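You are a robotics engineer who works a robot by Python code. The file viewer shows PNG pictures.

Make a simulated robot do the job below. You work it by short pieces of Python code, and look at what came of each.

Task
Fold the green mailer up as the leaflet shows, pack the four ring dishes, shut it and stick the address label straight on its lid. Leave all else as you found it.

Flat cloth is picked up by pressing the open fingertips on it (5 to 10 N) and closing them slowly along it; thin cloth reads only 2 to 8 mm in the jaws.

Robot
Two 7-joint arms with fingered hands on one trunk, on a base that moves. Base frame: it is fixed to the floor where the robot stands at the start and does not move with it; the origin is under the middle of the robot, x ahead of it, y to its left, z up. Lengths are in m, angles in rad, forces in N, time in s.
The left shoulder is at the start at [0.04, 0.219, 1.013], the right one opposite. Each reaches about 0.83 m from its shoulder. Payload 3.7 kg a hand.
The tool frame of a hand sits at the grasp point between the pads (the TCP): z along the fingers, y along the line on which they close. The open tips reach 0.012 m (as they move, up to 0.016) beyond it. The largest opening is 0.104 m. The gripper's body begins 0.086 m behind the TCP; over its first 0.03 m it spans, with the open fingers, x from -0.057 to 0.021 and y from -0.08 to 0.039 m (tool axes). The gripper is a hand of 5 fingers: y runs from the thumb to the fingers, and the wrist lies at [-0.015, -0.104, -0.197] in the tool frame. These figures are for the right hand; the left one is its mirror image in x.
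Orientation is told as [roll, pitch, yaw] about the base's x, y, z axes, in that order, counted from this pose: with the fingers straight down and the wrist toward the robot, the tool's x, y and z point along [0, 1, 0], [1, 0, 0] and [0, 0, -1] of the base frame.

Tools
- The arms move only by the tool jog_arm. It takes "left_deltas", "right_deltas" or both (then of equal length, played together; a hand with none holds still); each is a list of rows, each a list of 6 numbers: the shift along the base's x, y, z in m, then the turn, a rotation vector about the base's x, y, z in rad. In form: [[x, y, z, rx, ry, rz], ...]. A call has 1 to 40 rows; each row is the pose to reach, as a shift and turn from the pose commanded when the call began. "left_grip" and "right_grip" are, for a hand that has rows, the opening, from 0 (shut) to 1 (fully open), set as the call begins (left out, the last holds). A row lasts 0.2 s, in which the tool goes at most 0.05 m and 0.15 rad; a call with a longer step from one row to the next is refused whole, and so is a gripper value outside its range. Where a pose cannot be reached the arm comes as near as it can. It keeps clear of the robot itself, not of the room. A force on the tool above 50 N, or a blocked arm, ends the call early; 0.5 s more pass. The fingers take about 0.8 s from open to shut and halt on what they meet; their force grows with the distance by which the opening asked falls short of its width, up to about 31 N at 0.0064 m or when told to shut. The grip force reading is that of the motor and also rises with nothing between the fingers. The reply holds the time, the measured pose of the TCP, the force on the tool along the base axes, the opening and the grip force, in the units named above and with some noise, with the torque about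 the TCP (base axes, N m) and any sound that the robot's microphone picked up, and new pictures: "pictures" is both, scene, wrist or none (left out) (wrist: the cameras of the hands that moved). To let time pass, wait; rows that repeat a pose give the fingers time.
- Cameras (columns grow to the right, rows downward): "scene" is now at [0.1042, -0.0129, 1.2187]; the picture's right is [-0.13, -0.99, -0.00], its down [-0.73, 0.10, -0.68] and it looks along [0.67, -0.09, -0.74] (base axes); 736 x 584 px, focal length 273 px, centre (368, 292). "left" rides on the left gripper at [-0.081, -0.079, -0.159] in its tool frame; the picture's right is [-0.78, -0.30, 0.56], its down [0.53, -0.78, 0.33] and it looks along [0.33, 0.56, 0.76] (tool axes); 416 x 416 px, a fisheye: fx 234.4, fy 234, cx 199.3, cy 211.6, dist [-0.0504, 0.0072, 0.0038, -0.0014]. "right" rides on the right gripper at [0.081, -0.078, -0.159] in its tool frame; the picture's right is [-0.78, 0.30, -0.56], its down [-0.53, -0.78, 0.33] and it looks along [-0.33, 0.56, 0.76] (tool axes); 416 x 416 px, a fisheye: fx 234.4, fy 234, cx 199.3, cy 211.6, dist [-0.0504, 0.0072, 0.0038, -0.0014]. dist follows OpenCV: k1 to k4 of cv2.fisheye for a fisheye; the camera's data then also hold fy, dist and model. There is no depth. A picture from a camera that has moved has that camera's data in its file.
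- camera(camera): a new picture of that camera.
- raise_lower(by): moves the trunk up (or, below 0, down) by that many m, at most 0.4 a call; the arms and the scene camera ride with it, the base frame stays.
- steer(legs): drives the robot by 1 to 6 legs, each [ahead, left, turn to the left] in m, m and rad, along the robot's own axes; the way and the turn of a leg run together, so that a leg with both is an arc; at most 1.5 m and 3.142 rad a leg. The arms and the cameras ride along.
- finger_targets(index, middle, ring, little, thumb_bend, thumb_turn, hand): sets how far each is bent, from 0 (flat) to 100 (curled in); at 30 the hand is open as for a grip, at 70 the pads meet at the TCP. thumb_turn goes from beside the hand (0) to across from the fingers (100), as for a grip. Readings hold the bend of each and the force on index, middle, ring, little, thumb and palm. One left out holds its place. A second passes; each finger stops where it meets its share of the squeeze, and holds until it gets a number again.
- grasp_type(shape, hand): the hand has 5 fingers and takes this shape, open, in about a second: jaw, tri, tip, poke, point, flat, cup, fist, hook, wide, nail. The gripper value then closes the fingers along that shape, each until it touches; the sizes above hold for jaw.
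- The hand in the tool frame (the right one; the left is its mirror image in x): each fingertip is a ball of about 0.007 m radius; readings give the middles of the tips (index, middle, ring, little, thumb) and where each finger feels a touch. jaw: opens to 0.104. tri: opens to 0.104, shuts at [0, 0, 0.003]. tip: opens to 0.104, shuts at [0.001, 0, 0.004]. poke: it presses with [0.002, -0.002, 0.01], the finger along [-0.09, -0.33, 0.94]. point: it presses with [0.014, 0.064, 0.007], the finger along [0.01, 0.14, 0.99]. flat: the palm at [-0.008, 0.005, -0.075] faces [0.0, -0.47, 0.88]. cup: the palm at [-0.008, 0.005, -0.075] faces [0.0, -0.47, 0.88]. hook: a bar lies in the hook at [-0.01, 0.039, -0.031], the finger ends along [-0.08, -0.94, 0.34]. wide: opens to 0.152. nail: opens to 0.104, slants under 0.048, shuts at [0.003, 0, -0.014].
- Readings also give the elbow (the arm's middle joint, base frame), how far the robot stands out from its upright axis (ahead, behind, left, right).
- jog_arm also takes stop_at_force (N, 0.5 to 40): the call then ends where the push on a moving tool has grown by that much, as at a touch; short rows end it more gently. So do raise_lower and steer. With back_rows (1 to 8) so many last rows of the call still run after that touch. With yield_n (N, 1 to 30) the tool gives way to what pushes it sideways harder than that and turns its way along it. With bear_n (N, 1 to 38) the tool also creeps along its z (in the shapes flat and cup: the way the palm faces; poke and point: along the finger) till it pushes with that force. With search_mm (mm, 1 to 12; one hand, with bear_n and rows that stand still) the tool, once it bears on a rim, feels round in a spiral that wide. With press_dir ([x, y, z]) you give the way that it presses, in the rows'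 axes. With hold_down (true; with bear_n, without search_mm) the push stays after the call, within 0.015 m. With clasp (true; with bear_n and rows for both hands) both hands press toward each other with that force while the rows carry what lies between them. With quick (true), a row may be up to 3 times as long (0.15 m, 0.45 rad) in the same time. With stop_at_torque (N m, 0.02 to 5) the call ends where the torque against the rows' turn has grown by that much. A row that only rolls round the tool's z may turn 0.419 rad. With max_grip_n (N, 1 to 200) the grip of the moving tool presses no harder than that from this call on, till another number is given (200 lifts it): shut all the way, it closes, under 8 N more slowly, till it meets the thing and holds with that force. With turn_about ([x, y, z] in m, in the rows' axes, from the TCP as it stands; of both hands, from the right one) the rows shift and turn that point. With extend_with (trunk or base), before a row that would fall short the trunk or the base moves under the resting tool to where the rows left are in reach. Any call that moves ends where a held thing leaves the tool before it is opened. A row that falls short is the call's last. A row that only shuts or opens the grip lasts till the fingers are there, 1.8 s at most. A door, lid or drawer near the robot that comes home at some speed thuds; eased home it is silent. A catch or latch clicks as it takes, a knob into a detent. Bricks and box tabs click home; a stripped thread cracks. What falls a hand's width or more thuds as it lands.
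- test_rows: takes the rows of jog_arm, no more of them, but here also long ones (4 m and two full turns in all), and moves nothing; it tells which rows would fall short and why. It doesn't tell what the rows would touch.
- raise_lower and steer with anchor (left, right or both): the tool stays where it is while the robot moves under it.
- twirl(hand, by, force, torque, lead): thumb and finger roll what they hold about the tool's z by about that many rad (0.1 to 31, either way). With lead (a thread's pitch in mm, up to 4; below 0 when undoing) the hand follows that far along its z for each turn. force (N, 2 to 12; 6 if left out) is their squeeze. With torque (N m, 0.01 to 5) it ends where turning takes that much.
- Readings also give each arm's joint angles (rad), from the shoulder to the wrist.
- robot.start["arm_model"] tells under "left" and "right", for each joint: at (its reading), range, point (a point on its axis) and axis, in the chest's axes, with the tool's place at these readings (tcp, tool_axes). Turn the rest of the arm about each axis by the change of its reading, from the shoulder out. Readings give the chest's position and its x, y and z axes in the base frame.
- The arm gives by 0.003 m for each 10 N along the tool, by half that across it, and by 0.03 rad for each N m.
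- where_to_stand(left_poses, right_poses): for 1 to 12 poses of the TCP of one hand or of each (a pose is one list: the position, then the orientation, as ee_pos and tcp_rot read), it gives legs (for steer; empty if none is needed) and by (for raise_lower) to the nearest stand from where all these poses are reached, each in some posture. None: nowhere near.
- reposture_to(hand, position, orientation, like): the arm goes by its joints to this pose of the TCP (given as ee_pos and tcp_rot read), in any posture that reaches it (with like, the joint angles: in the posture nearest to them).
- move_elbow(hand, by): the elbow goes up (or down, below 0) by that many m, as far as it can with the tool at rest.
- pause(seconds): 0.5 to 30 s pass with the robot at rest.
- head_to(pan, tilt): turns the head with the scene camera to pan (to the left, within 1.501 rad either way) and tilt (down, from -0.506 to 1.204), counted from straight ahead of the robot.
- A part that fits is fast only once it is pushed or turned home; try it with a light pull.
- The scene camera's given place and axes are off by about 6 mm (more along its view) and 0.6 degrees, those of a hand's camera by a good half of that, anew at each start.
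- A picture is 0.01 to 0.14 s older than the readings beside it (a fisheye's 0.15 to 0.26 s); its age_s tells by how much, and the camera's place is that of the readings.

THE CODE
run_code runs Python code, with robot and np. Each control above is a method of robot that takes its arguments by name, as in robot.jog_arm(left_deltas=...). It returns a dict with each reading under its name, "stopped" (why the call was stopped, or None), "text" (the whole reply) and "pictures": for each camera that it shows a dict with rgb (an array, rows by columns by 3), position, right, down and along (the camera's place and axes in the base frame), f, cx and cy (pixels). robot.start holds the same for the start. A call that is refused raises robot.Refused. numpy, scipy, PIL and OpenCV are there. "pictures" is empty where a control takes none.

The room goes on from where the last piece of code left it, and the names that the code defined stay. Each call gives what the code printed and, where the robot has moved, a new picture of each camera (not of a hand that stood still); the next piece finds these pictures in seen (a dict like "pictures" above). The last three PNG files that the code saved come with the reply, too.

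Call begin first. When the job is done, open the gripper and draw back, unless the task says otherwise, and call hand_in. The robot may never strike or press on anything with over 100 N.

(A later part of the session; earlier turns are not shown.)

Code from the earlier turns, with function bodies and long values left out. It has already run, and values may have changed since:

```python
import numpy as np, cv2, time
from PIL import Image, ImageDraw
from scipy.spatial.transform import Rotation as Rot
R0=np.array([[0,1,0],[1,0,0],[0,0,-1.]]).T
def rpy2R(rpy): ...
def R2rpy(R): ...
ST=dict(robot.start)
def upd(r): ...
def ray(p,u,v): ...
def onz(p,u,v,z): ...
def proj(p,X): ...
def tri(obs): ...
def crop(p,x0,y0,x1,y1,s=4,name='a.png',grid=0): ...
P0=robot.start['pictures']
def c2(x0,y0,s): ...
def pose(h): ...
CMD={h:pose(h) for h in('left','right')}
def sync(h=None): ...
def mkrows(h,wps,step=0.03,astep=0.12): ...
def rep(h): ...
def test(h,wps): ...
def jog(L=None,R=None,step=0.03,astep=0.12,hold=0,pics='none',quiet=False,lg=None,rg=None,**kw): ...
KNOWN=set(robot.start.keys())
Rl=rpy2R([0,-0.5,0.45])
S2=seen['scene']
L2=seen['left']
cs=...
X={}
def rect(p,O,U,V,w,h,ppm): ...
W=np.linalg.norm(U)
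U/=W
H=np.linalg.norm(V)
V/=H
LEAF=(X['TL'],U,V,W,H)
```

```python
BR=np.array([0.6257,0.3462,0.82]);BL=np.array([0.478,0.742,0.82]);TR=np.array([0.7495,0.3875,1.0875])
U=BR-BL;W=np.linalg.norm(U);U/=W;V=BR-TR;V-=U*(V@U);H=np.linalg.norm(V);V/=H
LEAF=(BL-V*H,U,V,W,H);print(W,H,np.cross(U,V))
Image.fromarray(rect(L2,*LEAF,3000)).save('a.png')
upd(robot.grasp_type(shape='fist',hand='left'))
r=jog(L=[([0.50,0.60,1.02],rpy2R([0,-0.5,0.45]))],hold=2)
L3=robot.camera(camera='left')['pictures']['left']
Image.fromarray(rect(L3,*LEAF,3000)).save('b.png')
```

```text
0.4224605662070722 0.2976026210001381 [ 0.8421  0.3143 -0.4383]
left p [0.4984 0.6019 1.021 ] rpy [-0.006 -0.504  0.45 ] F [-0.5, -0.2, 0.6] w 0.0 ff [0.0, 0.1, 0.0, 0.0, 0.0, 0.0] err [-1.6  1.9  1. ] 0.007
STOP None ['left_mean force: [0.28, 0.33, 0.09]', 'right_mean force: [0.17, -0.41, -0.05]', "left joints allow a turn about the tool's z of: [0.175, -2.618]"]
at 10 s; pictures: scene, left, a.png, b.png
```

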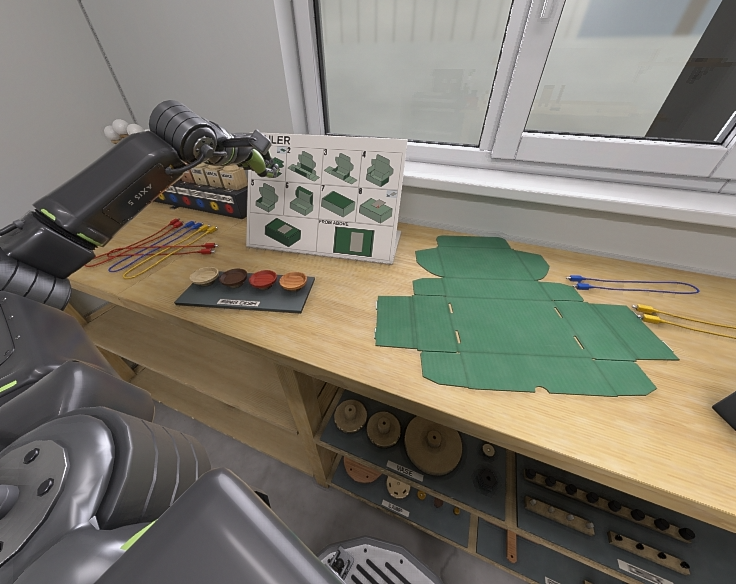

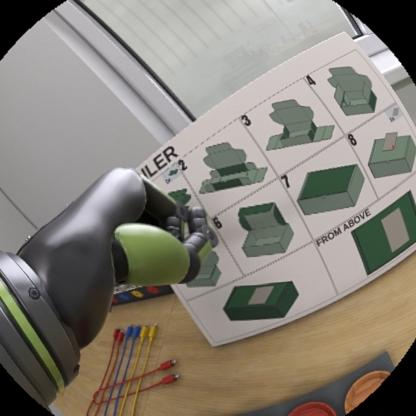

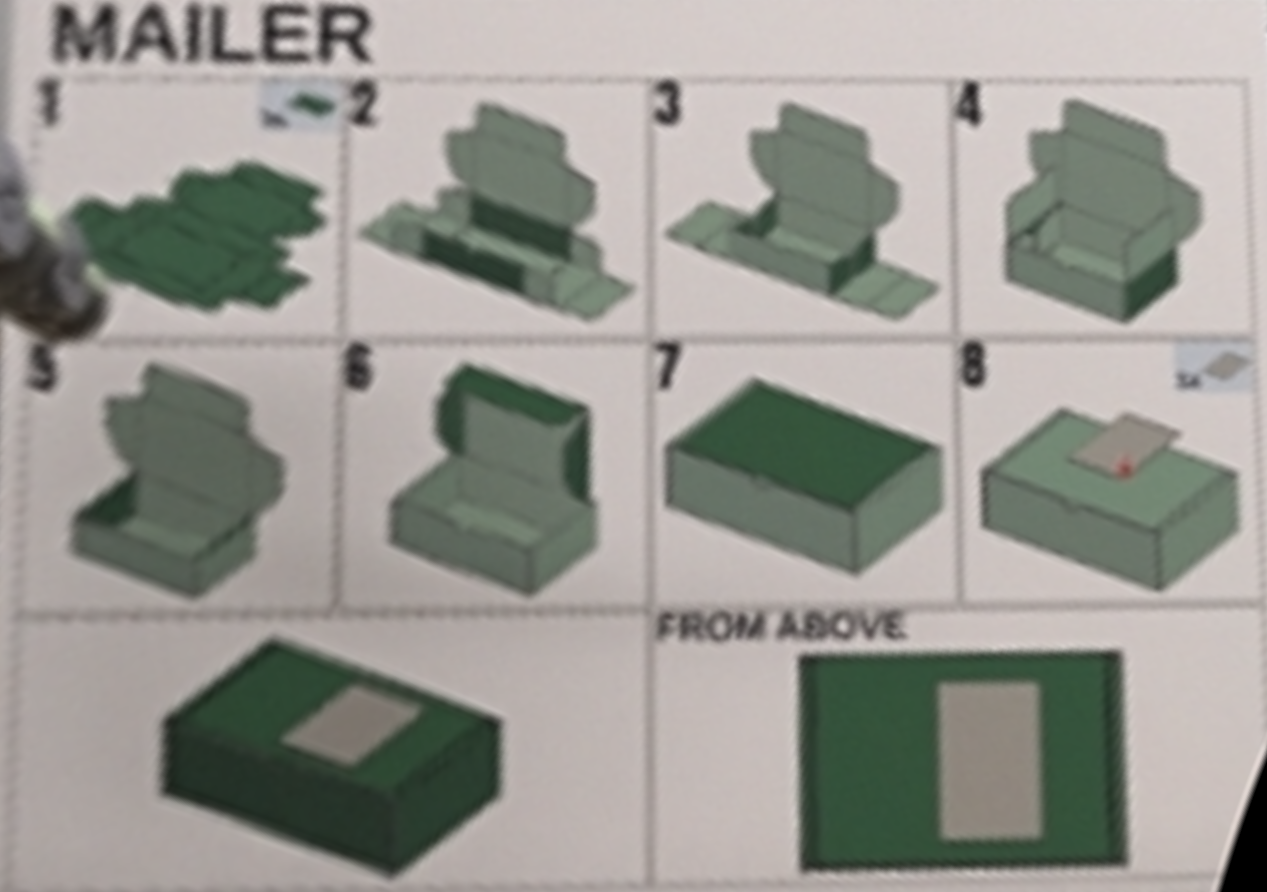

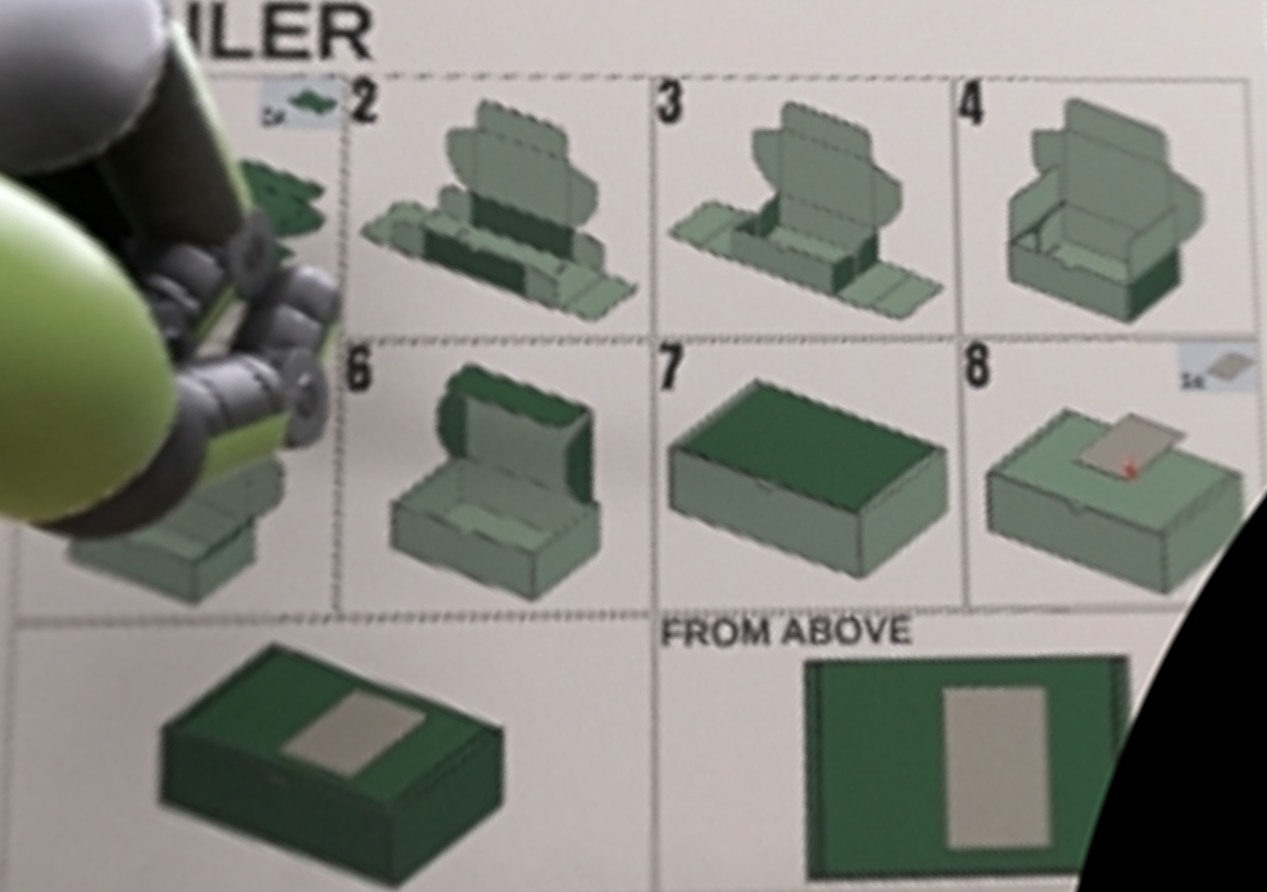

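```python
KNOWN|={'left_mean force','right_mean force',"left joints allow a turn about the tool's z of","right joints allow a turn about the tool's z of",'left_touches','right_touches'}
r=jog(L=[([0.40,0.50,1.06],rpy2R([0,-0.3,0.45])),([0.42,0.30,1.06],rpy2R([0,0,0.5]))],hold=2)
L4=robot.camera(camera='left')['pictures']['left']
th=np.radians(30.5)
class Frame:
    def __init__(s,O,th): s.set(O,th)
    def set(s,O,th):
        s.O=np.array(O,float);s.th=th
        s.R=Rot.from_euler('z',th).as_matrix()
    def w(s,p): return s.O+np.asarray(p,float)@s.R.T
    def l(s,P): return (np.asarray(P,float)-s.O)@s.R
F=Frame([0.574,0.035,0.82],th)   # x: toward the lid, y: left
def top(p,z=0.002,x0=-0.2,x1=0.42,y0=-0.32,y1=0.32,ppm=2000,name='a.png',grid=0.02,F_=None):
    f=F_ or F
    im=Image.fromarray(rect(p,f.w([x1,y1,z]),-f.R[:,1],-f.R[:,0],y1-y0,x1-x0,ppm))
    d=ImageDraw.Draw(im)
    for y in np.arange(np.ceil(y0/grid)*grid,y1,grid):
        X=(y1-y)*ppm;d.line([X,0,X,8],fill=(255,0,0));d.text((X-8,9),'%d'%round(y*1000),fill=(255,0,0))
        for x in np.arange(np.ceil(x0/grid)*grid,x1,grid):
            Y=(x1-x)*ppm;d.point([X,Y],fill=(255,0,0))
    for x in np.arange(np.ceil(x0/grid)*grid,x1,grid):
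        Y=(x1-x)*ppm;d.line([0,Y,8,Y],fill=(255,0,0));d.text((10,Y-5),'%d'%round(x*1000),fill=(255,0,0))
    if name: im.save(name)
    return im
top(P0['left'],name='a.png');top(S2,name='b.png');
```

```text
left p [0.4186 0.3008 1.0615] rpy [ 0.    -0.007  0.505] F [0.4, 0.1, 0.8] w 0.0 ff [0.0, 0.0, 0.0, 0.0, 0.1, 0.1] err [-1.4  0.8  1.5] 0.009
at 13 s; pictures: scene, left, a.png, b.png
```

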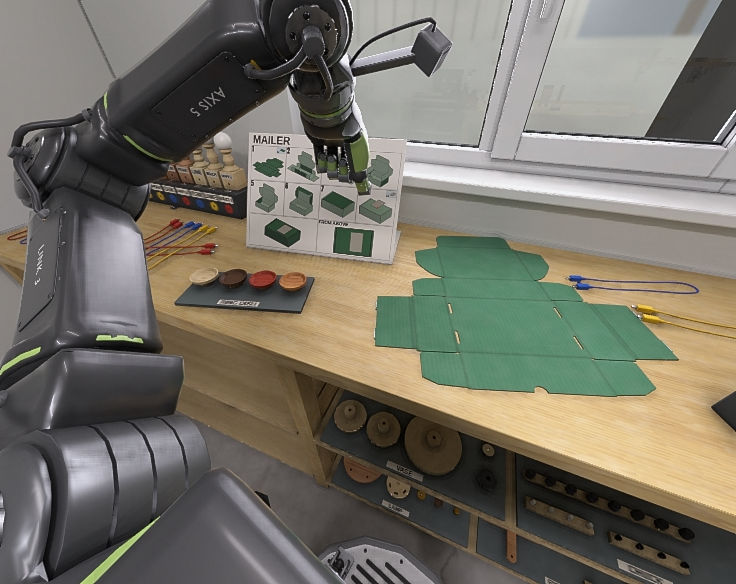

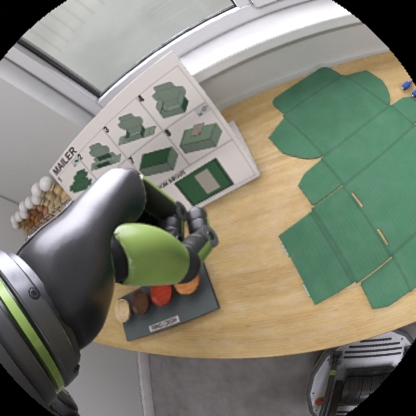

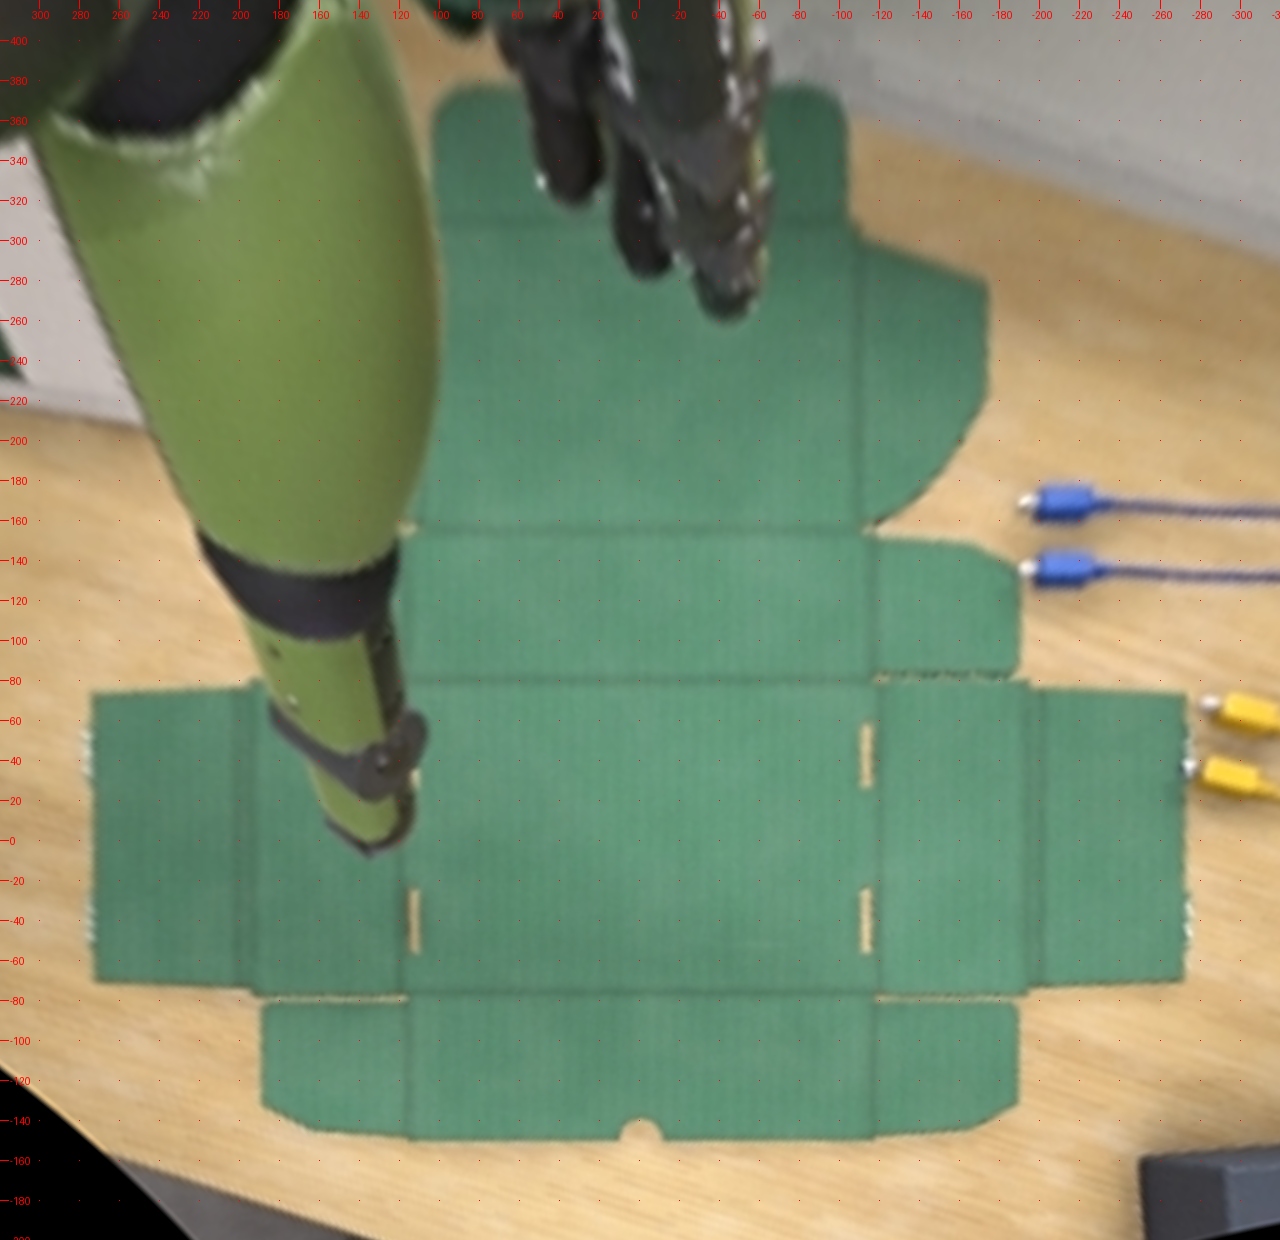

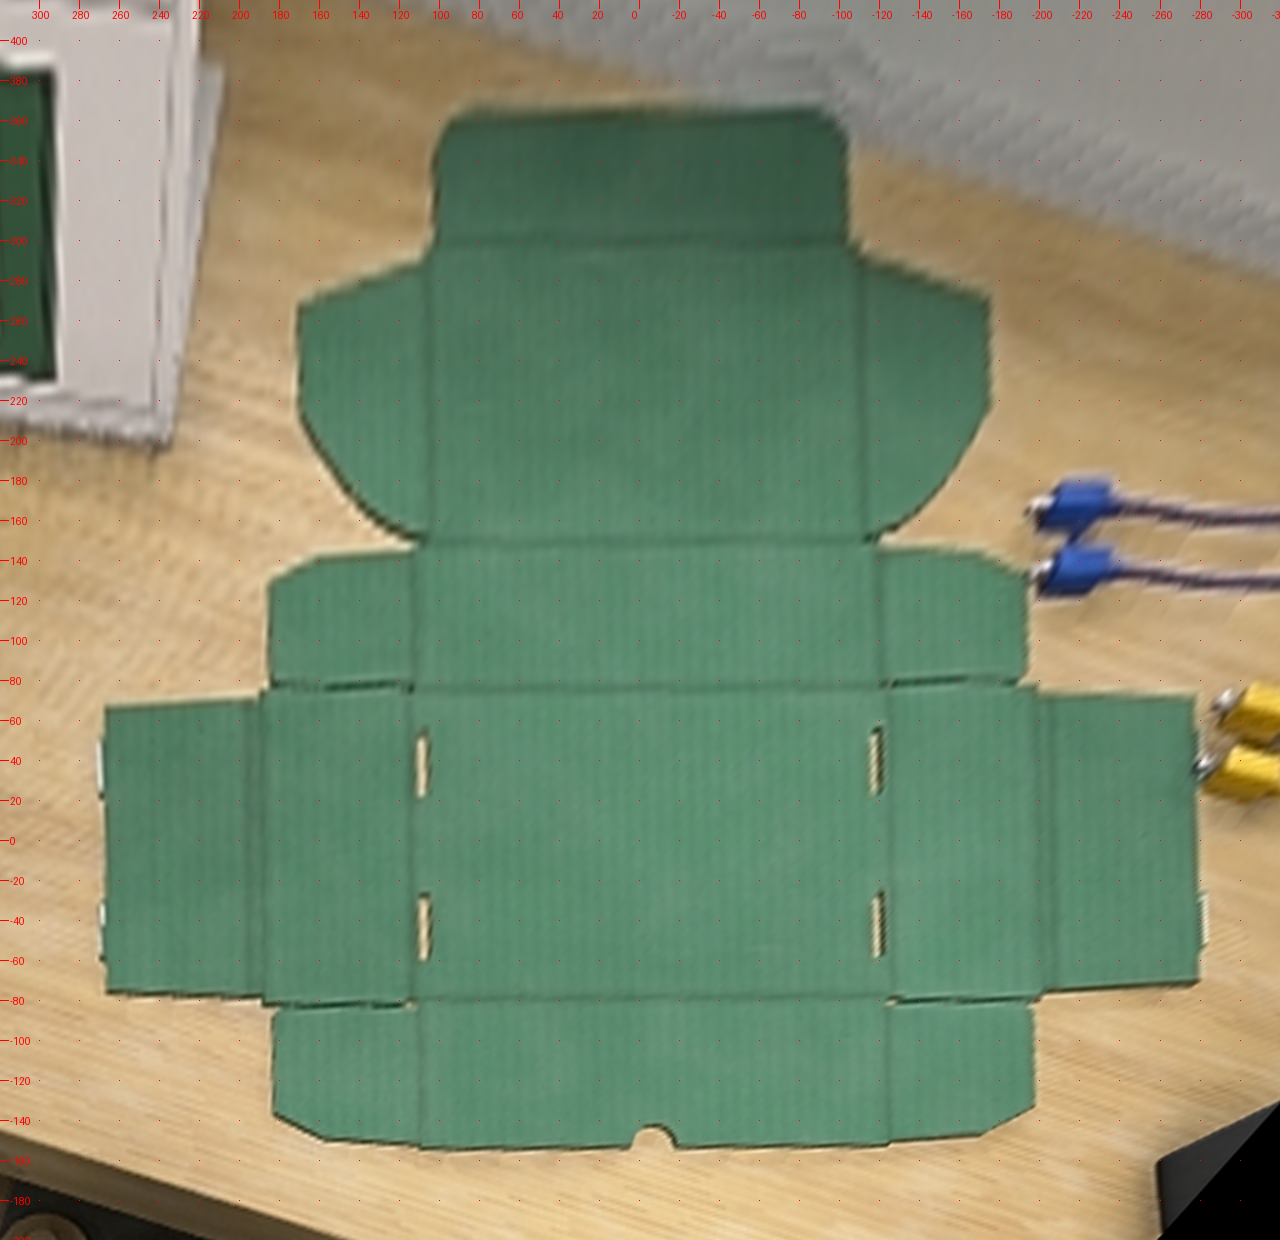

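```python
for z in (0.1,0.2,0.3): print(z,onz(P0['scene'],372,480,z),onz(P0['scene'],455,542,z),onz(P0['scene'],272,575,z))
print('leg',onz(P0['scene'],250,505,0),onz(P0['scene'],497,402,0))
for sh in ['nail','tip','poke','point','flat','hook','cup','jaw']:
    r=upd(robot.grasp_type(shape=sh,hand='right'))
    print(sh,r['right_bend'],r['right_fingertips'],r['right_gripper_width'])
print(r['text'])
```

```text
0.1 [ 0.2587 -0.0454  0.1   ] [ 0.0716 -0.272   0.1   ] [0.073  0.2689 0.1   ]
0.2 [ 0.2449 -0.0425  0.2   ] [ 0.0745 -0.2489  0.2   ] [0.0758 0.2437 0.2   ]
0.3 [ 0.2311 -0.0396  0.3   ] [ 0.0775 -0.2257  0.3   ] [0.0785 0.2185 0.3   ]
leg [ 0.2562  0.3892 -0.    ] [ 0.4841 -0.6362  0.    ]
nail [31.0, 92.0, 94.0, 93.0, 30.0, 97.0] [[-0.0005, 0.0578, 0.0028], [-0.0097, -0.0037, -0.0462], [-0.0242, -0.0067, -0.0529], [-0.0363, -0.0089, -0.0573], [-0.0005, -0.0585, 0.0027]] 0.1034
tip [30.0, 93.0, 95.0, 96.0, 30.0, 97.0] [[0.0008, 0.058, 0.0017], [-0.0093, -0.004, -0.0467], [-0.0244, -0.0078, -0.0557], [-0.036, -0.0073, -0.0627], [0.0003, -0.06, 0.0019]] 0.1041
poke [65.0, 91.0, 91.0, 93.0, 100.0, 95.0] [[0.0022, 0.0078, 0.0057], [-0.0091, -0.0031, -0.0439], [-0.0257, -0.0071, -0.0489], [-0.0375, -0.0099, -0.0579], [0.0098, 0.0005, -0.038]] 0.0
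point [28.0, 96.0, 97.0, 97.0, 99.0, 63.0] [[0.0137, 0.0642, -0.001], [-0.0099, -0.0084, -0.0524], [-0.0242, -0.0113, -0.057], [-0.0383, -0.0106, -0.0631], [0.0184, 0.0337, -0.0278]] 0.0
flat [2.0, 3.0, 8.0, 15.0, 34.0, 13.0] [[0.0127, 0.0946, -0.023], [-0.0109, 0.1029, -0.016], [-0.0314, 0.089, -0.0161], [-0.0559, 0.0668, -0.0281], [0.0405, 0.0554, -0.0465]] 0.0958
hook [58.0, 48.0, 55.0, 62.0, 76.0, 14.0] [[0.0078, 0.0341, -0.0164], [-0.0098, 0.0396, -0.007], [-0.0284, 0.0325, -0.0137], [-0.0481, 0.0248, -0.0284], [0.0497, 0.049, -0.043]] 0.0399
cup [0.0, 0.0, 0.0, 1.0, 76.0, 24.0] [[0.0188, 0.0961, -0.0263], [-0.009, 0.1067, -0.0202], [-0.0368, 0.0989, -0.0257], [-0.0623, 0.0727, -0.035], [0.0526, 0.0407, -0.0352]] 0.0534
jaw [28.0, 28.0, 28.0, 24.0, 32.0, 92.0] [[0.0061, 0.0612, 0.0015], [-0.0111, 0.062, 0.0045], [-0.0281, 0.0622, 0.0001], [-0.046, 0.0613, -0.022], [0.0077, -0.055, 0.0021]] 0.1
t: 22.0
left_ee_pos: [0.4186, 0.3008, 1.0615]
left_tcp_rot: [0.0, -0.007, 0.505]
left_contact_force: [-0.8, -0.5, -0.7]
left_torque: [0.0, 0.0, -0.01]
left_gripper_width: 0.0
left_gripper_force: 0.1
left_shape: fist
left_bend: [100.0, 100.0, 100.0, 100.0, 86.0, 85.0]
left_finger forces: [0.1, 0.0, 0.1, 0.0, 0.0, 0.0]
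left_fingertips: [[-0.0049, -0.0064, -0.0588], [0.0091, -0.0064, -0.0578], [0.0248, -0.0093, -0.0633], [0.0373, -0.0102, -0.0671], [-0.0198, 0.0182, -0.0202]]
left_joint angles: [2.231, 1.044, -1.489, 1.96, -1.674, 1.922, -1.852]
left_elbow: [0.1798, 0.4844, 1.1259]
right_ee_pos: [0.3518, -0.3437, 1.077]
right_tcp_rot: [0.001, 0.001, -0.001]
right_contact_force: [-0.4, -0.1, -1.4]
right_torque: [-0.04, 0.03, -0.02]
right_gripper_width: 0.1
right_gripper_force: 0.2
right_shape: jaw
right_bend: [28.0, 28.0, 28.0, 24.0, 32.0, 92.0]
right_finger forces: [0.0, 0.0, 0.0, 0.1, 0.0, 0.1]
right_fingertips: [[0.0061, 0.0612, 0.0015], [-0.0111, 0.062, 0.0045], [-0.0281, 0.0622, 0.0001], [-0.046, 0.0613, -0.022], [0.0077, -0.055, 0.0021]]
right_joint angles: [1.712, 1.243, -0.677, 2.014, -1.538, 2.011, -2.433]
right_elbow: [0.1506, -0.5155, 1.0455]
trunk travel left (down, up): [-0.25, 0.221]
robot x, y, heading: [0.0026, 0.0015, -0.001]
stands out: [0.46, 0.419, 0.551, 0.59]
chest position: [0.0005, -0.0006, 1.013]
chest axes: [[1.0, 0.0, -0.0004], [0.0, 1.0, 0.0003], [0.0004, -0.0003, 1.0]]
head pan, tilt: [0.6, 0.7]
at 22 s; pictures: scene, right
```

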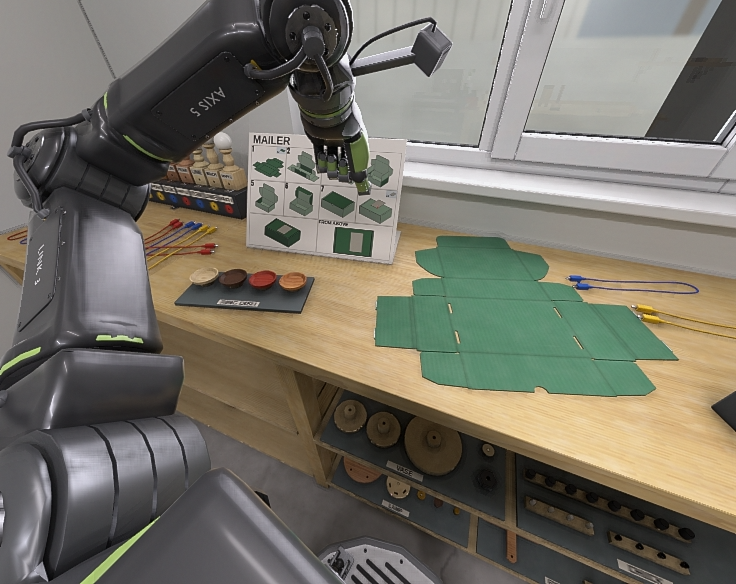

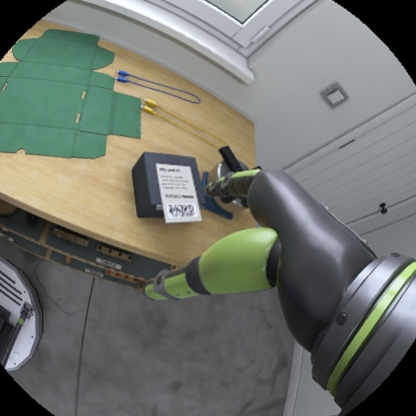

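```python
r=jog(L=[([0.40,0.25,1.06],rpy2R([0,-0.2,0.2]))])
r=upd(robot.steer(legs=[[0,0,0.222]]));sync();print(r['stopped'],r['robot x, y, heading'])
r=upd(robot.raise_lower(by=0.08));sync()
r=upd(robot.head_to(pan=0,tilt=0.75))
rep('left');rep('right')
print(r['pictures']['scene']['position'])
Bn=Frame([0,0,0.82],0.222)
```

```text
left p [0.3982 0.2496 1.0617] rpy [ 0.004 -0.203  0.201] F [0.7, 0.1, -0.1] w 0.0 ff [0.1, 0.1, 0.0, 0.1, 0.1, 0.1] err [-1.8 -0.4  1.7] 0.005
None [-0.0023, 0.0019, 0.226]
left p [0.3318 0.3332 1.1421] rpy [ 0.001 -0.201  0.429] F [-0.1, -0.4, -0.1] w 0.0 ff [0.1, 0.1, 0.0, 0.0, 0.0, 0.0] err [-0.5 -0.8  1. ] 0.0
right p [ 0.4193 -0.256   1.1566] rpy [0.003 0.002 0.226] F [0.2, 0.5, 1.3] w 0.0972 ff [0.0, 0.0, 0.0, 0.0, 0.1, 0.0] err [-1.   0.   2.1] 0.0
[0.1052 0.0238 1.3043]
at 28 s; pictures: scene, right, left
```

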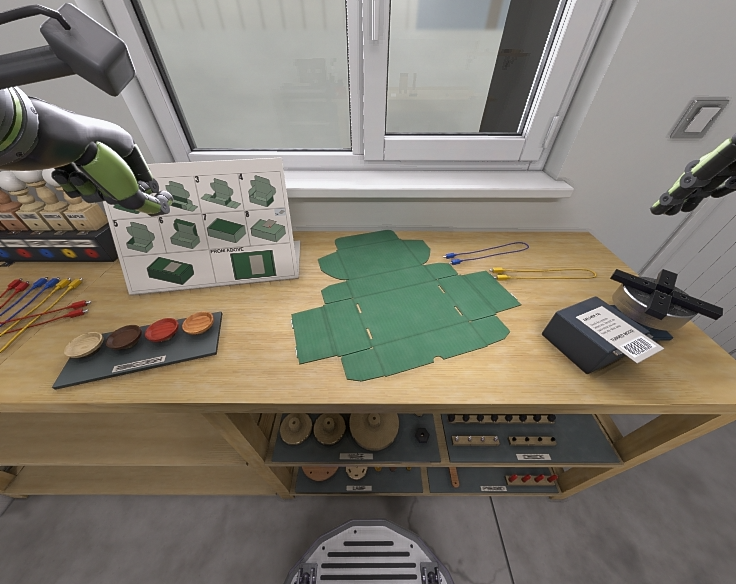

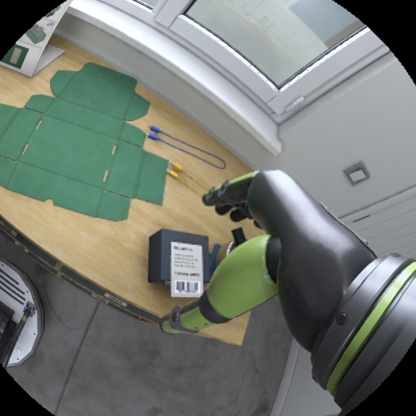

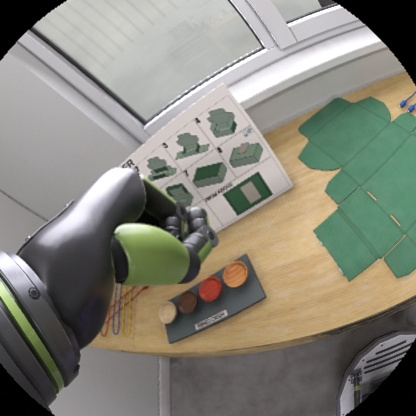

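```python
AM=robot.start['arm_model']
def fk(h,q,full=False):
    m=AM[h];R=np.eye(3);t=np.zeros(3);pts=[];axs=[]
    for i in range(7):
        p=R@np.array(m['point'][i])+t;a=R@np.array(m['axis'][i]);a/=np.linalg.norm(a)
        pts.append(p);axs.append(a)
        Ri=Rot.from_rotvec(a*(q[i]-m['at'][i])).as_matrix()
        R=Ri@R;t=Ri@(t-p)+p
    P=R@np.array(m['tcp'])+t;Rt=R@np.array(m['tool_axes']).T
    Cp=np.array(ST['chest position']);CR=np.array(ST['chest axes']).T
    if full: return CR@P+Cp,CR@Rt,np.array(pts)@CR.T+Cp,np.array(axs)@CR.T
    return CR@P+Cp,CR@Rt
def ik(h,P,R,q0=None,it=80):
    q=np.array(ST[h+'_joint angles'] if q0 is None else q0,float);rg=np.array(AM[h]['range']);lo=rg[:,0]+.03;hi=rg[:,1]-.03
    for k in range(it):
        p,Rt,pts,axs=fk(h,q,True)
        e=np.r_[P-p,0.3*Rot.from_matrix(R@Rt.T).as_rotvec()]
        if np.linalg.norm(e)<2e-4:break
        J=np.vstack([np.cross(axs,p-pts).T,0.3*axs.T])
        act=np.ones(7,bool)
        for _ in range(3):
            Ja=J*act;dq=Ja.T@np.linalg.solve(Ja@Ja.T+4e-4*np.eye(6),e)
            bad=((q<=lo+1e-6)&(dq<0))|((q>=hi-1e-6)&(dq>0))
            if not bad.any():break
            act&=~bad
        dq*=min(1,0.25/max(np.abs(dq).max(),1e-9));q=np.clip(q+dq,lo,hi)
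    return q,np.linalg.norm(e)
for h in('left','right'): print(fk(h,ST[h+'_joint angles'])[0]-pose(h)[0])
def Rz(a):return Rot.from_euler('z',a).as_matrix()
def Rx(a):return Rot.from_euler('x',a).as_matrix()
def Ry(a):return Rot.from_euler('y',a).as_matrix()
Rv=Bn.R@Ry(0.45)@Rz(np.pi/2)@R0
pv=Bn.w([0.37,0.0,0.28])
print(ik('right',pv,Rv))
test('right',[(pv,Rv)])
```

```text
[-0.0019  0.0019 -0.0009]
[-0.0025  0.0025 -0.0005]
(array([ 1.3328,  0.1196, -0.5029,  1.5608, -1.3341,  1.9771, -2.972 ]), np.float64(0.023557569864332405))
right hand would fall short: row 3 (row 3: joint 6, 7 at its end (1 is at the shoulder); short by 0.015 m and 0.07 rad; another posture of the arm reaches the last pose; with extend_with the robot looks for a place from which the rows are in reach)
right fingertips at the last pose, as now bent (base frame): [[0.341, 0.137, 1.102], [0.355, 0.141, 1.094], [0.37, 0.146, 1.091], [0.393, 0.147, 1.1], [0.373, 0.023, 1.101]]
at 30 s; pictures: scene
```

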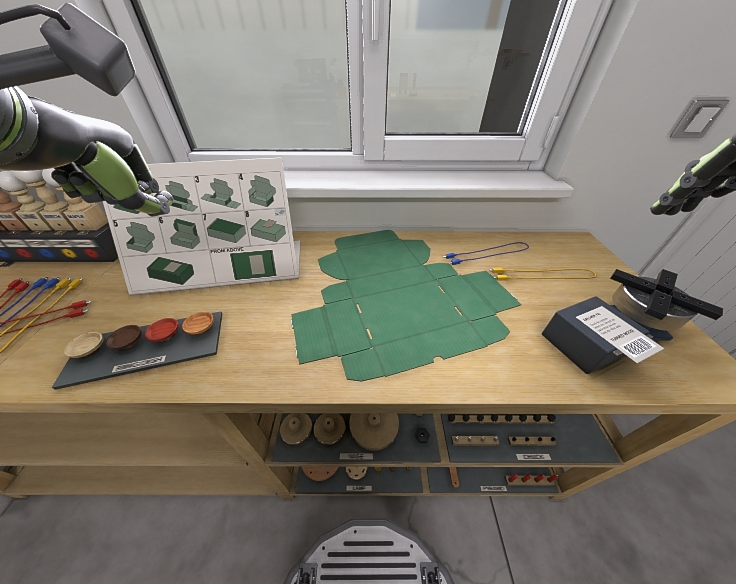

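```python
def Ryz(y,z):
    z=np.array(z,float);z/=np.linalg.norm(z);y=np.array(y,float);y-=z*(y@z);y/=np.linalg.norm(y)
    return np.stack([np.cross(y,z),y,z],1)
e1=np.array([0,1,0.]);e2=np.array([0.6,0,0.8])
Rv=Bn.R@Ryz(0.8*e2+0.6*e1,0.8*e1-0.6*e2)
pv=Bn.w([0.36,0.04,0.27])
print(ik('right',pv,Rv))
test('right',[(pv,Rv)])
r=jog(R=[(pv,Rv)],hold=1)
upd(robot.head_to(pan=0,tilt=0.6))
def handview(h,p,ppm=2500,y0=-0.1,y1=0.12,z0=-0.16,z1=0.04):
    P,R=pose(h)
    im=Image.fromarray(rect(p,P+R@[0.005,y0,z0],R[:,1],R[:,2],y1-y0,z1-z0,ppm));d=ImageDraw.Draw(im)
    for y in np.arange(y0,y1,0.02):
        d.text(((y-y0)*ppm,0),'%d'%round(y*1000),fill=(255,0,0))
        for z in np.arange(z0,z1,0.02): d.ellipse([(y-y0)*ppm-1,(z-z0)*ppm-1,(y-y0)*ppm+1,(z-z0)*ppm+1],fill=(255,0,0))
    for z in np.arange(z0,z1,0.02): d.text((0,(z-z0)*ppm),'%d'%round(z*1000),fill=(255,0,0))
    for t in ST[h+'_fingertips']:
        uv=proj(p,P+R@np.array(t));X=ray(p,*uv);k=((P+R@[0.005,0,0]-p['position'])@R[:,0])/(X@R[:,0]);t2=R.T@(p['position']+k*X-P)
        c=((t2[1]-y0)*ppm,(t2[2]-z0)*ppm);d.ellipse([c[0]-3,c[1]-3,c[0]+3,c[1]+3],outline=(0,255,255))
    return im
def sheet(ims,n,name):
    w,h=ims[0].size;S=Image.new('RGB',(w*n,h*((len(ims)+n-1)//n)))
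    for i,im in enumerate(ims):S.paste(im,((i%n)*w,(i//n)*h))
    S.save(name)
def cam(c): return robot.camera(camera=c)['pictures'][c]
ims=[]
for sh,g in [('jaw',None),('jaw',0),('poke',None),('point',None),('flat',None),('hook',None),('nail',0.4),('nail',0.15),('tip',0.0)]:
    upd(robot.grasp_type(shape=sh,hand='right'))
    if g is not None: jog(R=[(None,None)],rg=g,hold=6,quiet=True)
    else: upd(robot.pause(seconds=0.8))
    print(sh,g,ST['right_bend'],ST['right_fingertips'],ST['right_gripper_width'])
    ims.append(handview('right',cam('scene')))
sheet(ims,3,'a.png')
```

```text
(array([ 0.785 ,  0.4039, -0.4474,  2.0324, -1.368 ,  1.0055, -2.972 ]), np.float64(0.0001116450415946132))
every row is in reach
right fingertips at the last pose, as now bent (base frame): [[0.355, 0.16, 1.132], [0.368, 0.164, 1.122], [0.383, 0.165, 1.115], [0.403, 0.152, 1.111], [0.321, 0.078, 1.053]]
right p [0.3393 0.1197 1.0917] rpy [ 0.897 -0.692  1.112] F [-0.3, -0.1, -0.2] w 0.0972 ff [0.0, 0.0, 0.0, 0.1, 0.0, 0.1] err [-3.1  1.4  1.7] 0.006
jaw None [30.0, 30.0, 30.0, 32.0, 35.0, 97.0] [[0.0055, 0.0573, 0.0035], [-0.011, 0.0596, 0.0034], [-0.0268, 0.0603, -0.0006], [-0.0433, 0.0557, -0.0178], [0.0006, -0.0596, 0.0004]] 0.0972
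jaw 0 [71.0, 71.0, 71.0, 71.0, 73.0, 100.0] [[0.0062, 0.0024, 0.0034], [-0.0105, 0.0018, 0.0038], [-0.0275, 0.0045, 0.0001], [-0.0435, 0.006, -0.0112], [-0.0009, -0.0007, 0.0014]] 0.0
poke None [71.0, 93.0, 95.0, 96.0, 100.0, 100.0] [[0.0024, -0.0011, 0.0028], [-0.0087, -0.0041, -0.0475], [-0.0252, -0.0061, -0.0563], [-0.0377, -0.0093, -0.0615], [0.0068, -0.0033, -0.041]] 0.0
point None [29.0, 100.0, 100.0, 100.0, 98.0, 87.0] [[0.0131, 0.0586, 0.0038], [-0.0088, -0.0067, -0.0564], [-0.0249, -0.0098, -0.0631], [-0.0369, -0.0099, -0.0673], [0.0177, 0.0316, -0.0276]] 0.0
flat None [1.0, 0.0, 0.0, 1.0, 70.0, 0.0] [[0.0122, 0.0928, -0.0208], [-0.011, 0.1063, -0.0199], [-0.033, 0.0977, -0.0243], [-0.0541, 0.0743, -0.0354], [0.0393, 0.0572, -0.047]] 0.0
hook None [59.0, 53.0, 58.0, 68.0, 74.0, 14.0] [[0.0074, 0.0329, -0.0159], [-0.0103, 0.0369, -0.0098], [-0.0282, 0.031, -0.0146], [-0.0471, 0.0207, -0.0307], [0.0493, 0.0484, -0.0406]] 0.04
nail 0.4 [63.0, 93.0, 95.0, 96.0, 41.0, 100.0] [[0.001, 0.0278, -0.0137], [-0.009, -0.0044, -0.047], [-0.0246, -0.0076, -0.0546], [-0.0364, -0.0079, -0.0618], [0.0014, -0.0294, -0.0152]] 0.0425
nail 0.15 [73.0, 93.0, 95.0, 96.0, 50.0, 100.0] [[0.0028, 0.0152, -0.0138], [-0.009, -0.0044, -0.047], [-0.0246, -0.0076, -0.0546], [-0.036, -0.0076, -0.0609], [0.0019, -0.0159, -0.016]] 0.0165
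tip 0.0 [70.0, 96.0, 97.0, 99.0, 70.0, 100.0] [[0.0029, 0.0005, 0.0034], [-0.0083, -0.0041, -0.0517], [-0.0252, -0.0066, -0.0592], [-0.0373, -0.0074, -0.065], [-0.0008, -0.0092, 0.0035]] 0.0
at 68 s; pictures: scene, right, a.png
```

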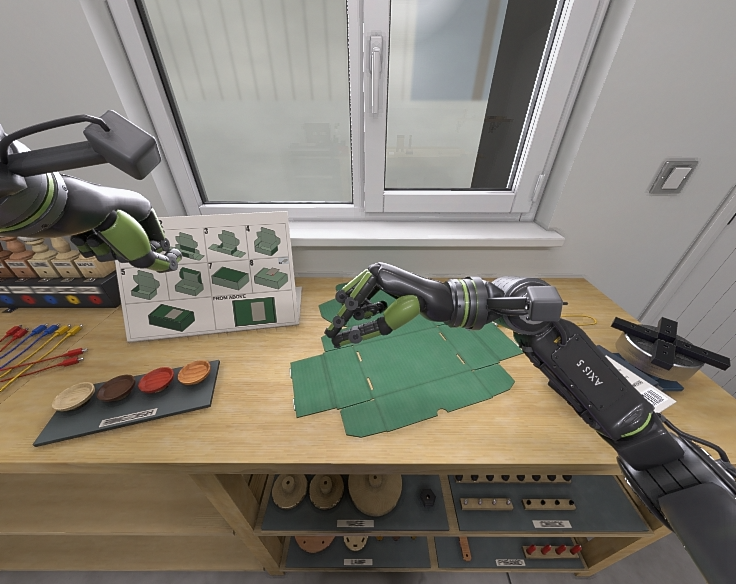

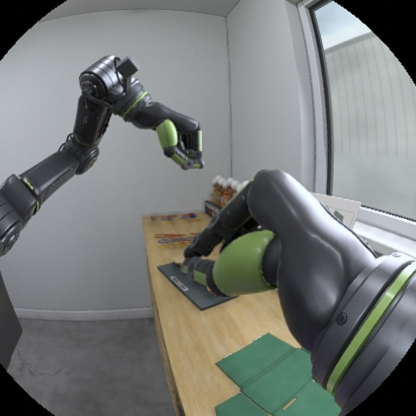

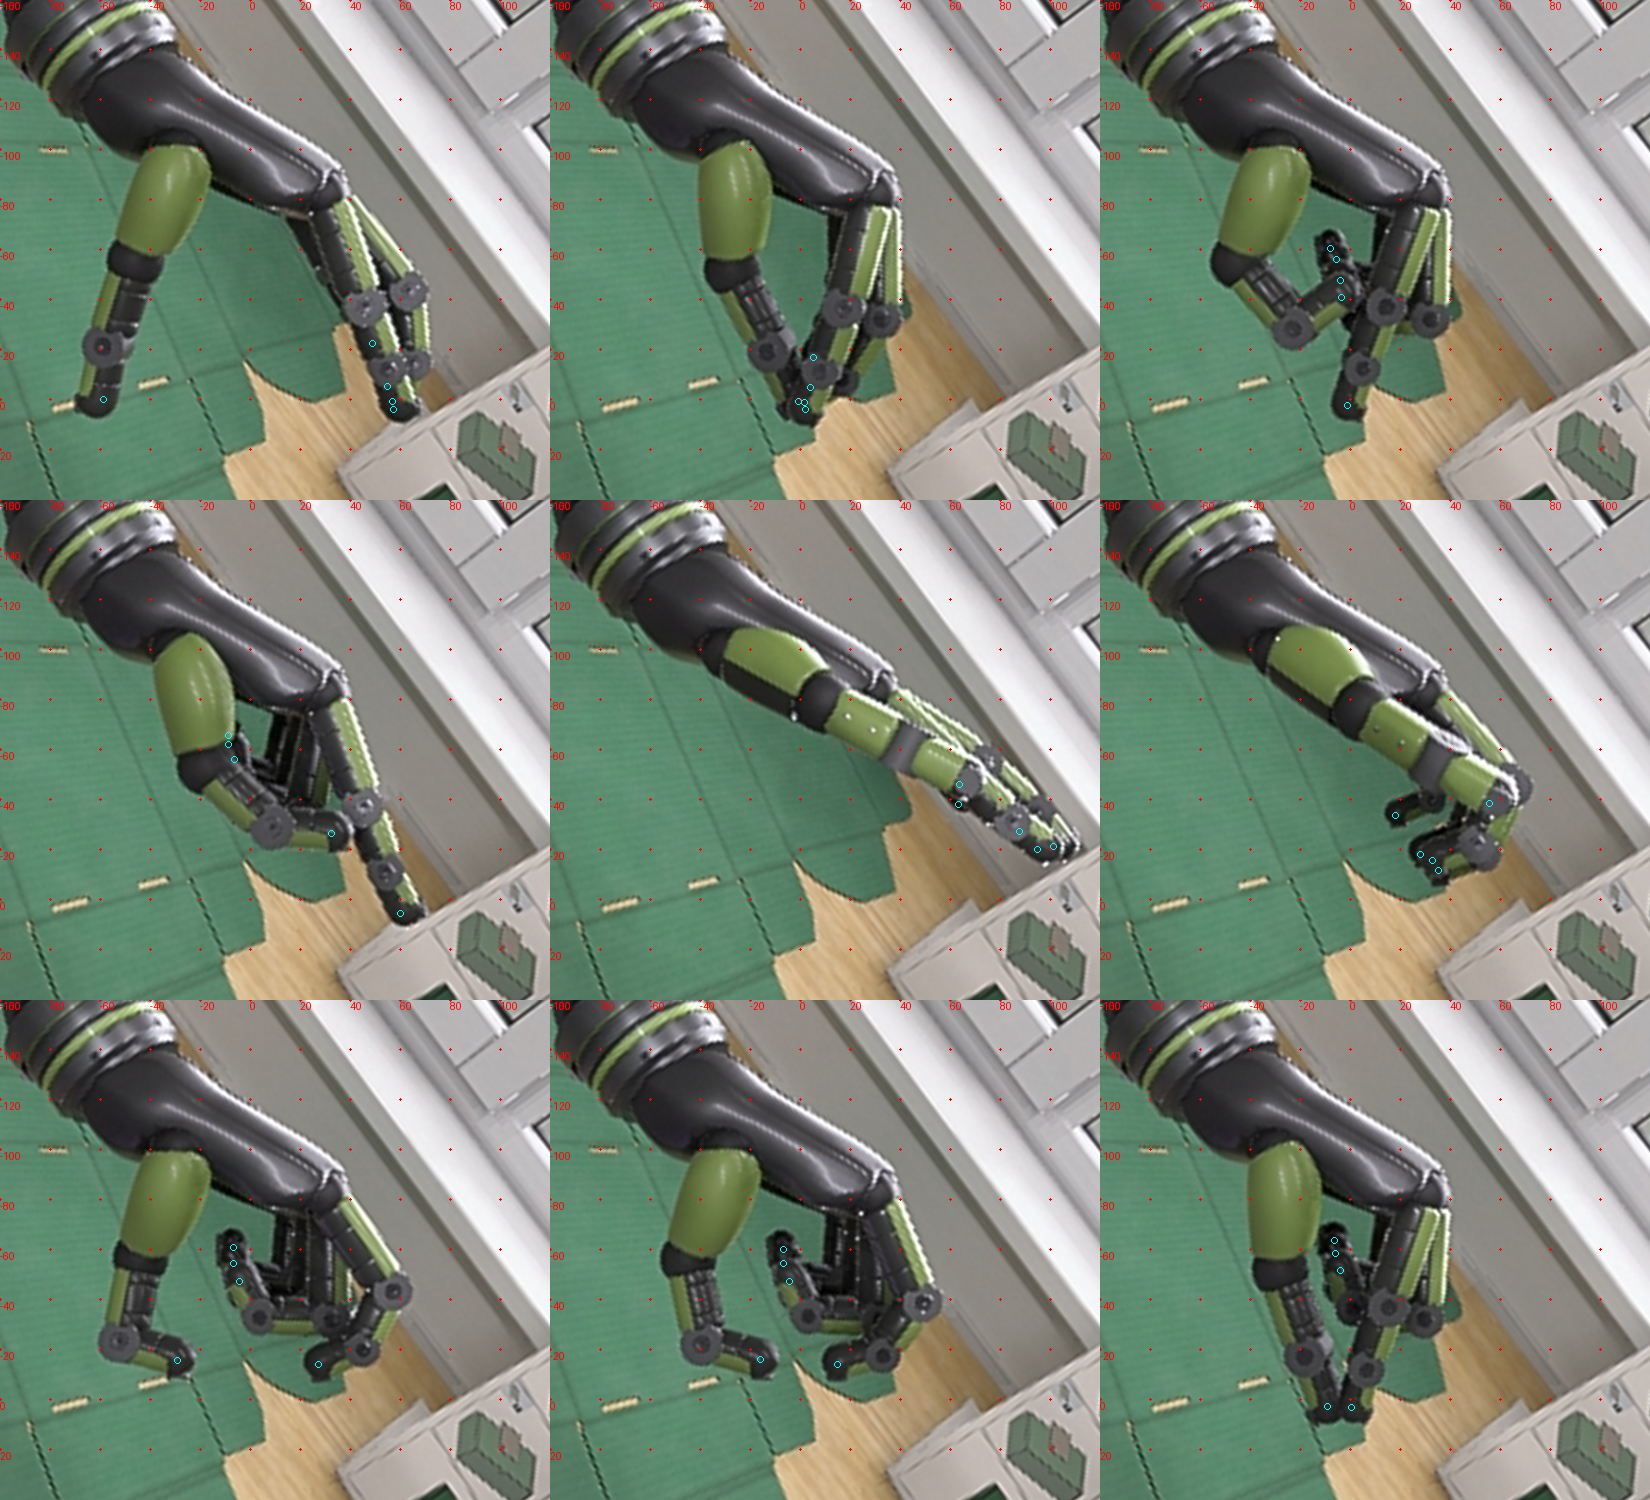

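```python
upd(robot.grasp_type(shape='poke',hand='right'));upd(robot.grasp_type(shape='poke',hand='left'))
upd(robot.head_to(pan=0,tilt=0.85))
def Rb(yaw=0,pitch=0,roll=0,f=None): return (f or Bn).R@Rz(yaw)@Ry(pitch)@Rx(roll)@R0
VIEWS=[]
def grab(c):
    upd(robot.pause(seconds=0.5));p=cam(c);p['cam']=c;return p
for p,R in [([0.50,-0.12,0.17],Rb(0.9,-0.2)),([0.55,-0.22,0.12],Rb(0.5,0.1)),([0.45,-0.18,0.10],Rb(0.0,-0.3)),([0.62,-0.15,0.15],Rb(1.3,0.0)),([0.50,-0.30,0.2],Rb(0.3,0.0)),([0.48,-0.1,0.06],Rb(0.4,-0.4))]:
    P=Bn.w(p);q,e=ik('right',P,R);print(q,e)
    if e>0.003: continue
    jog(R=[(P,R)]);VIEWS.append(grab('right'))
jog(R=[(Bn.w([0.42,-0.30,0.22]),Rb(0.3,-0.2))])
sheet([Image.fromarray(v['rgb']) for v in VIEWS],3,'a.png')
```

```text
[ 1.7136  0.9562 -1.5198  1.9353 -1.5708  0.8585 -2.972 ] 0.013700106650861136
[ 1.2824  0.8193 -0.9688  1.6198 -1.8689  1.4248 -2.947 ] 7.074545558507885e-05
right p [ 0.5848 -0.0927  0.9407] rpy [-0.002  0.099  0.72 ] F [-0.6, -0.9, 0.6] w 0.0 ff [0.0, 0.0, 0.1, 0.0, 0.0, 0.0] err [-0.1  0.8  0.7] 0.003
[ 1.0292  0.9667 -1.032   2.424  -2.628   1.565  -1.9129] 1.2820550424702815e-05
right p [ 0.4771 -0.0781  0.9209] rpy [ 0.002 -0.302  0.225] F [-0.6, 0.0, 0.2] w 0.0 ff [0.0, 0.0, 0.0, 0.0, 0.0, 0.0] err [-1.5 -1.6  0.9] 0.005
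[ 2.1279  0.6947 -2.2538  1.7629 -1.6946  0.4414 -2.972 ] 0.16759043112819927
[ 1.3383  1.1035 -0.8478  1.8261 -1.7778  1.4886 -2.7988] 6.99086631488246e-06
right p [ 0.5532 -0.1824  1.0221] rpy [0.002 0.002 0.524] F [0.5, -0.2, 0.3] w 0.0 ff [0.1, 0.0, 0.0, 0.1, 0.0, 0.1] err [-0.6  0.1  2.1] 0.003
[ 0.8659  0.8603 -1.0392  2.2616 -2.7388  1.114  -2.2057] 6.041955850513967e-06
right p [0.4908 0.0083 0.8847] rpy [-0.005 -0.401  0.624] F [0.3, -0.3, 1.4] w 0.0 ff [0.0, 0.0, 0.1, 0.0, 0.1, 0.0] err [0.6 0.2 4.7] 0.005
right p [ 0.4717 -0.198   1.0422] rpy [ 0.003 -0.201  0.526] F [0.4, 0.2, 0.2] w 0.0 ff [0.0, 0.1, 0.0, 0.0, 0.0, 0.0] err [-4.   2.2  2.2] 0.006
at 87 s; pictures: scene, right, a.png
```

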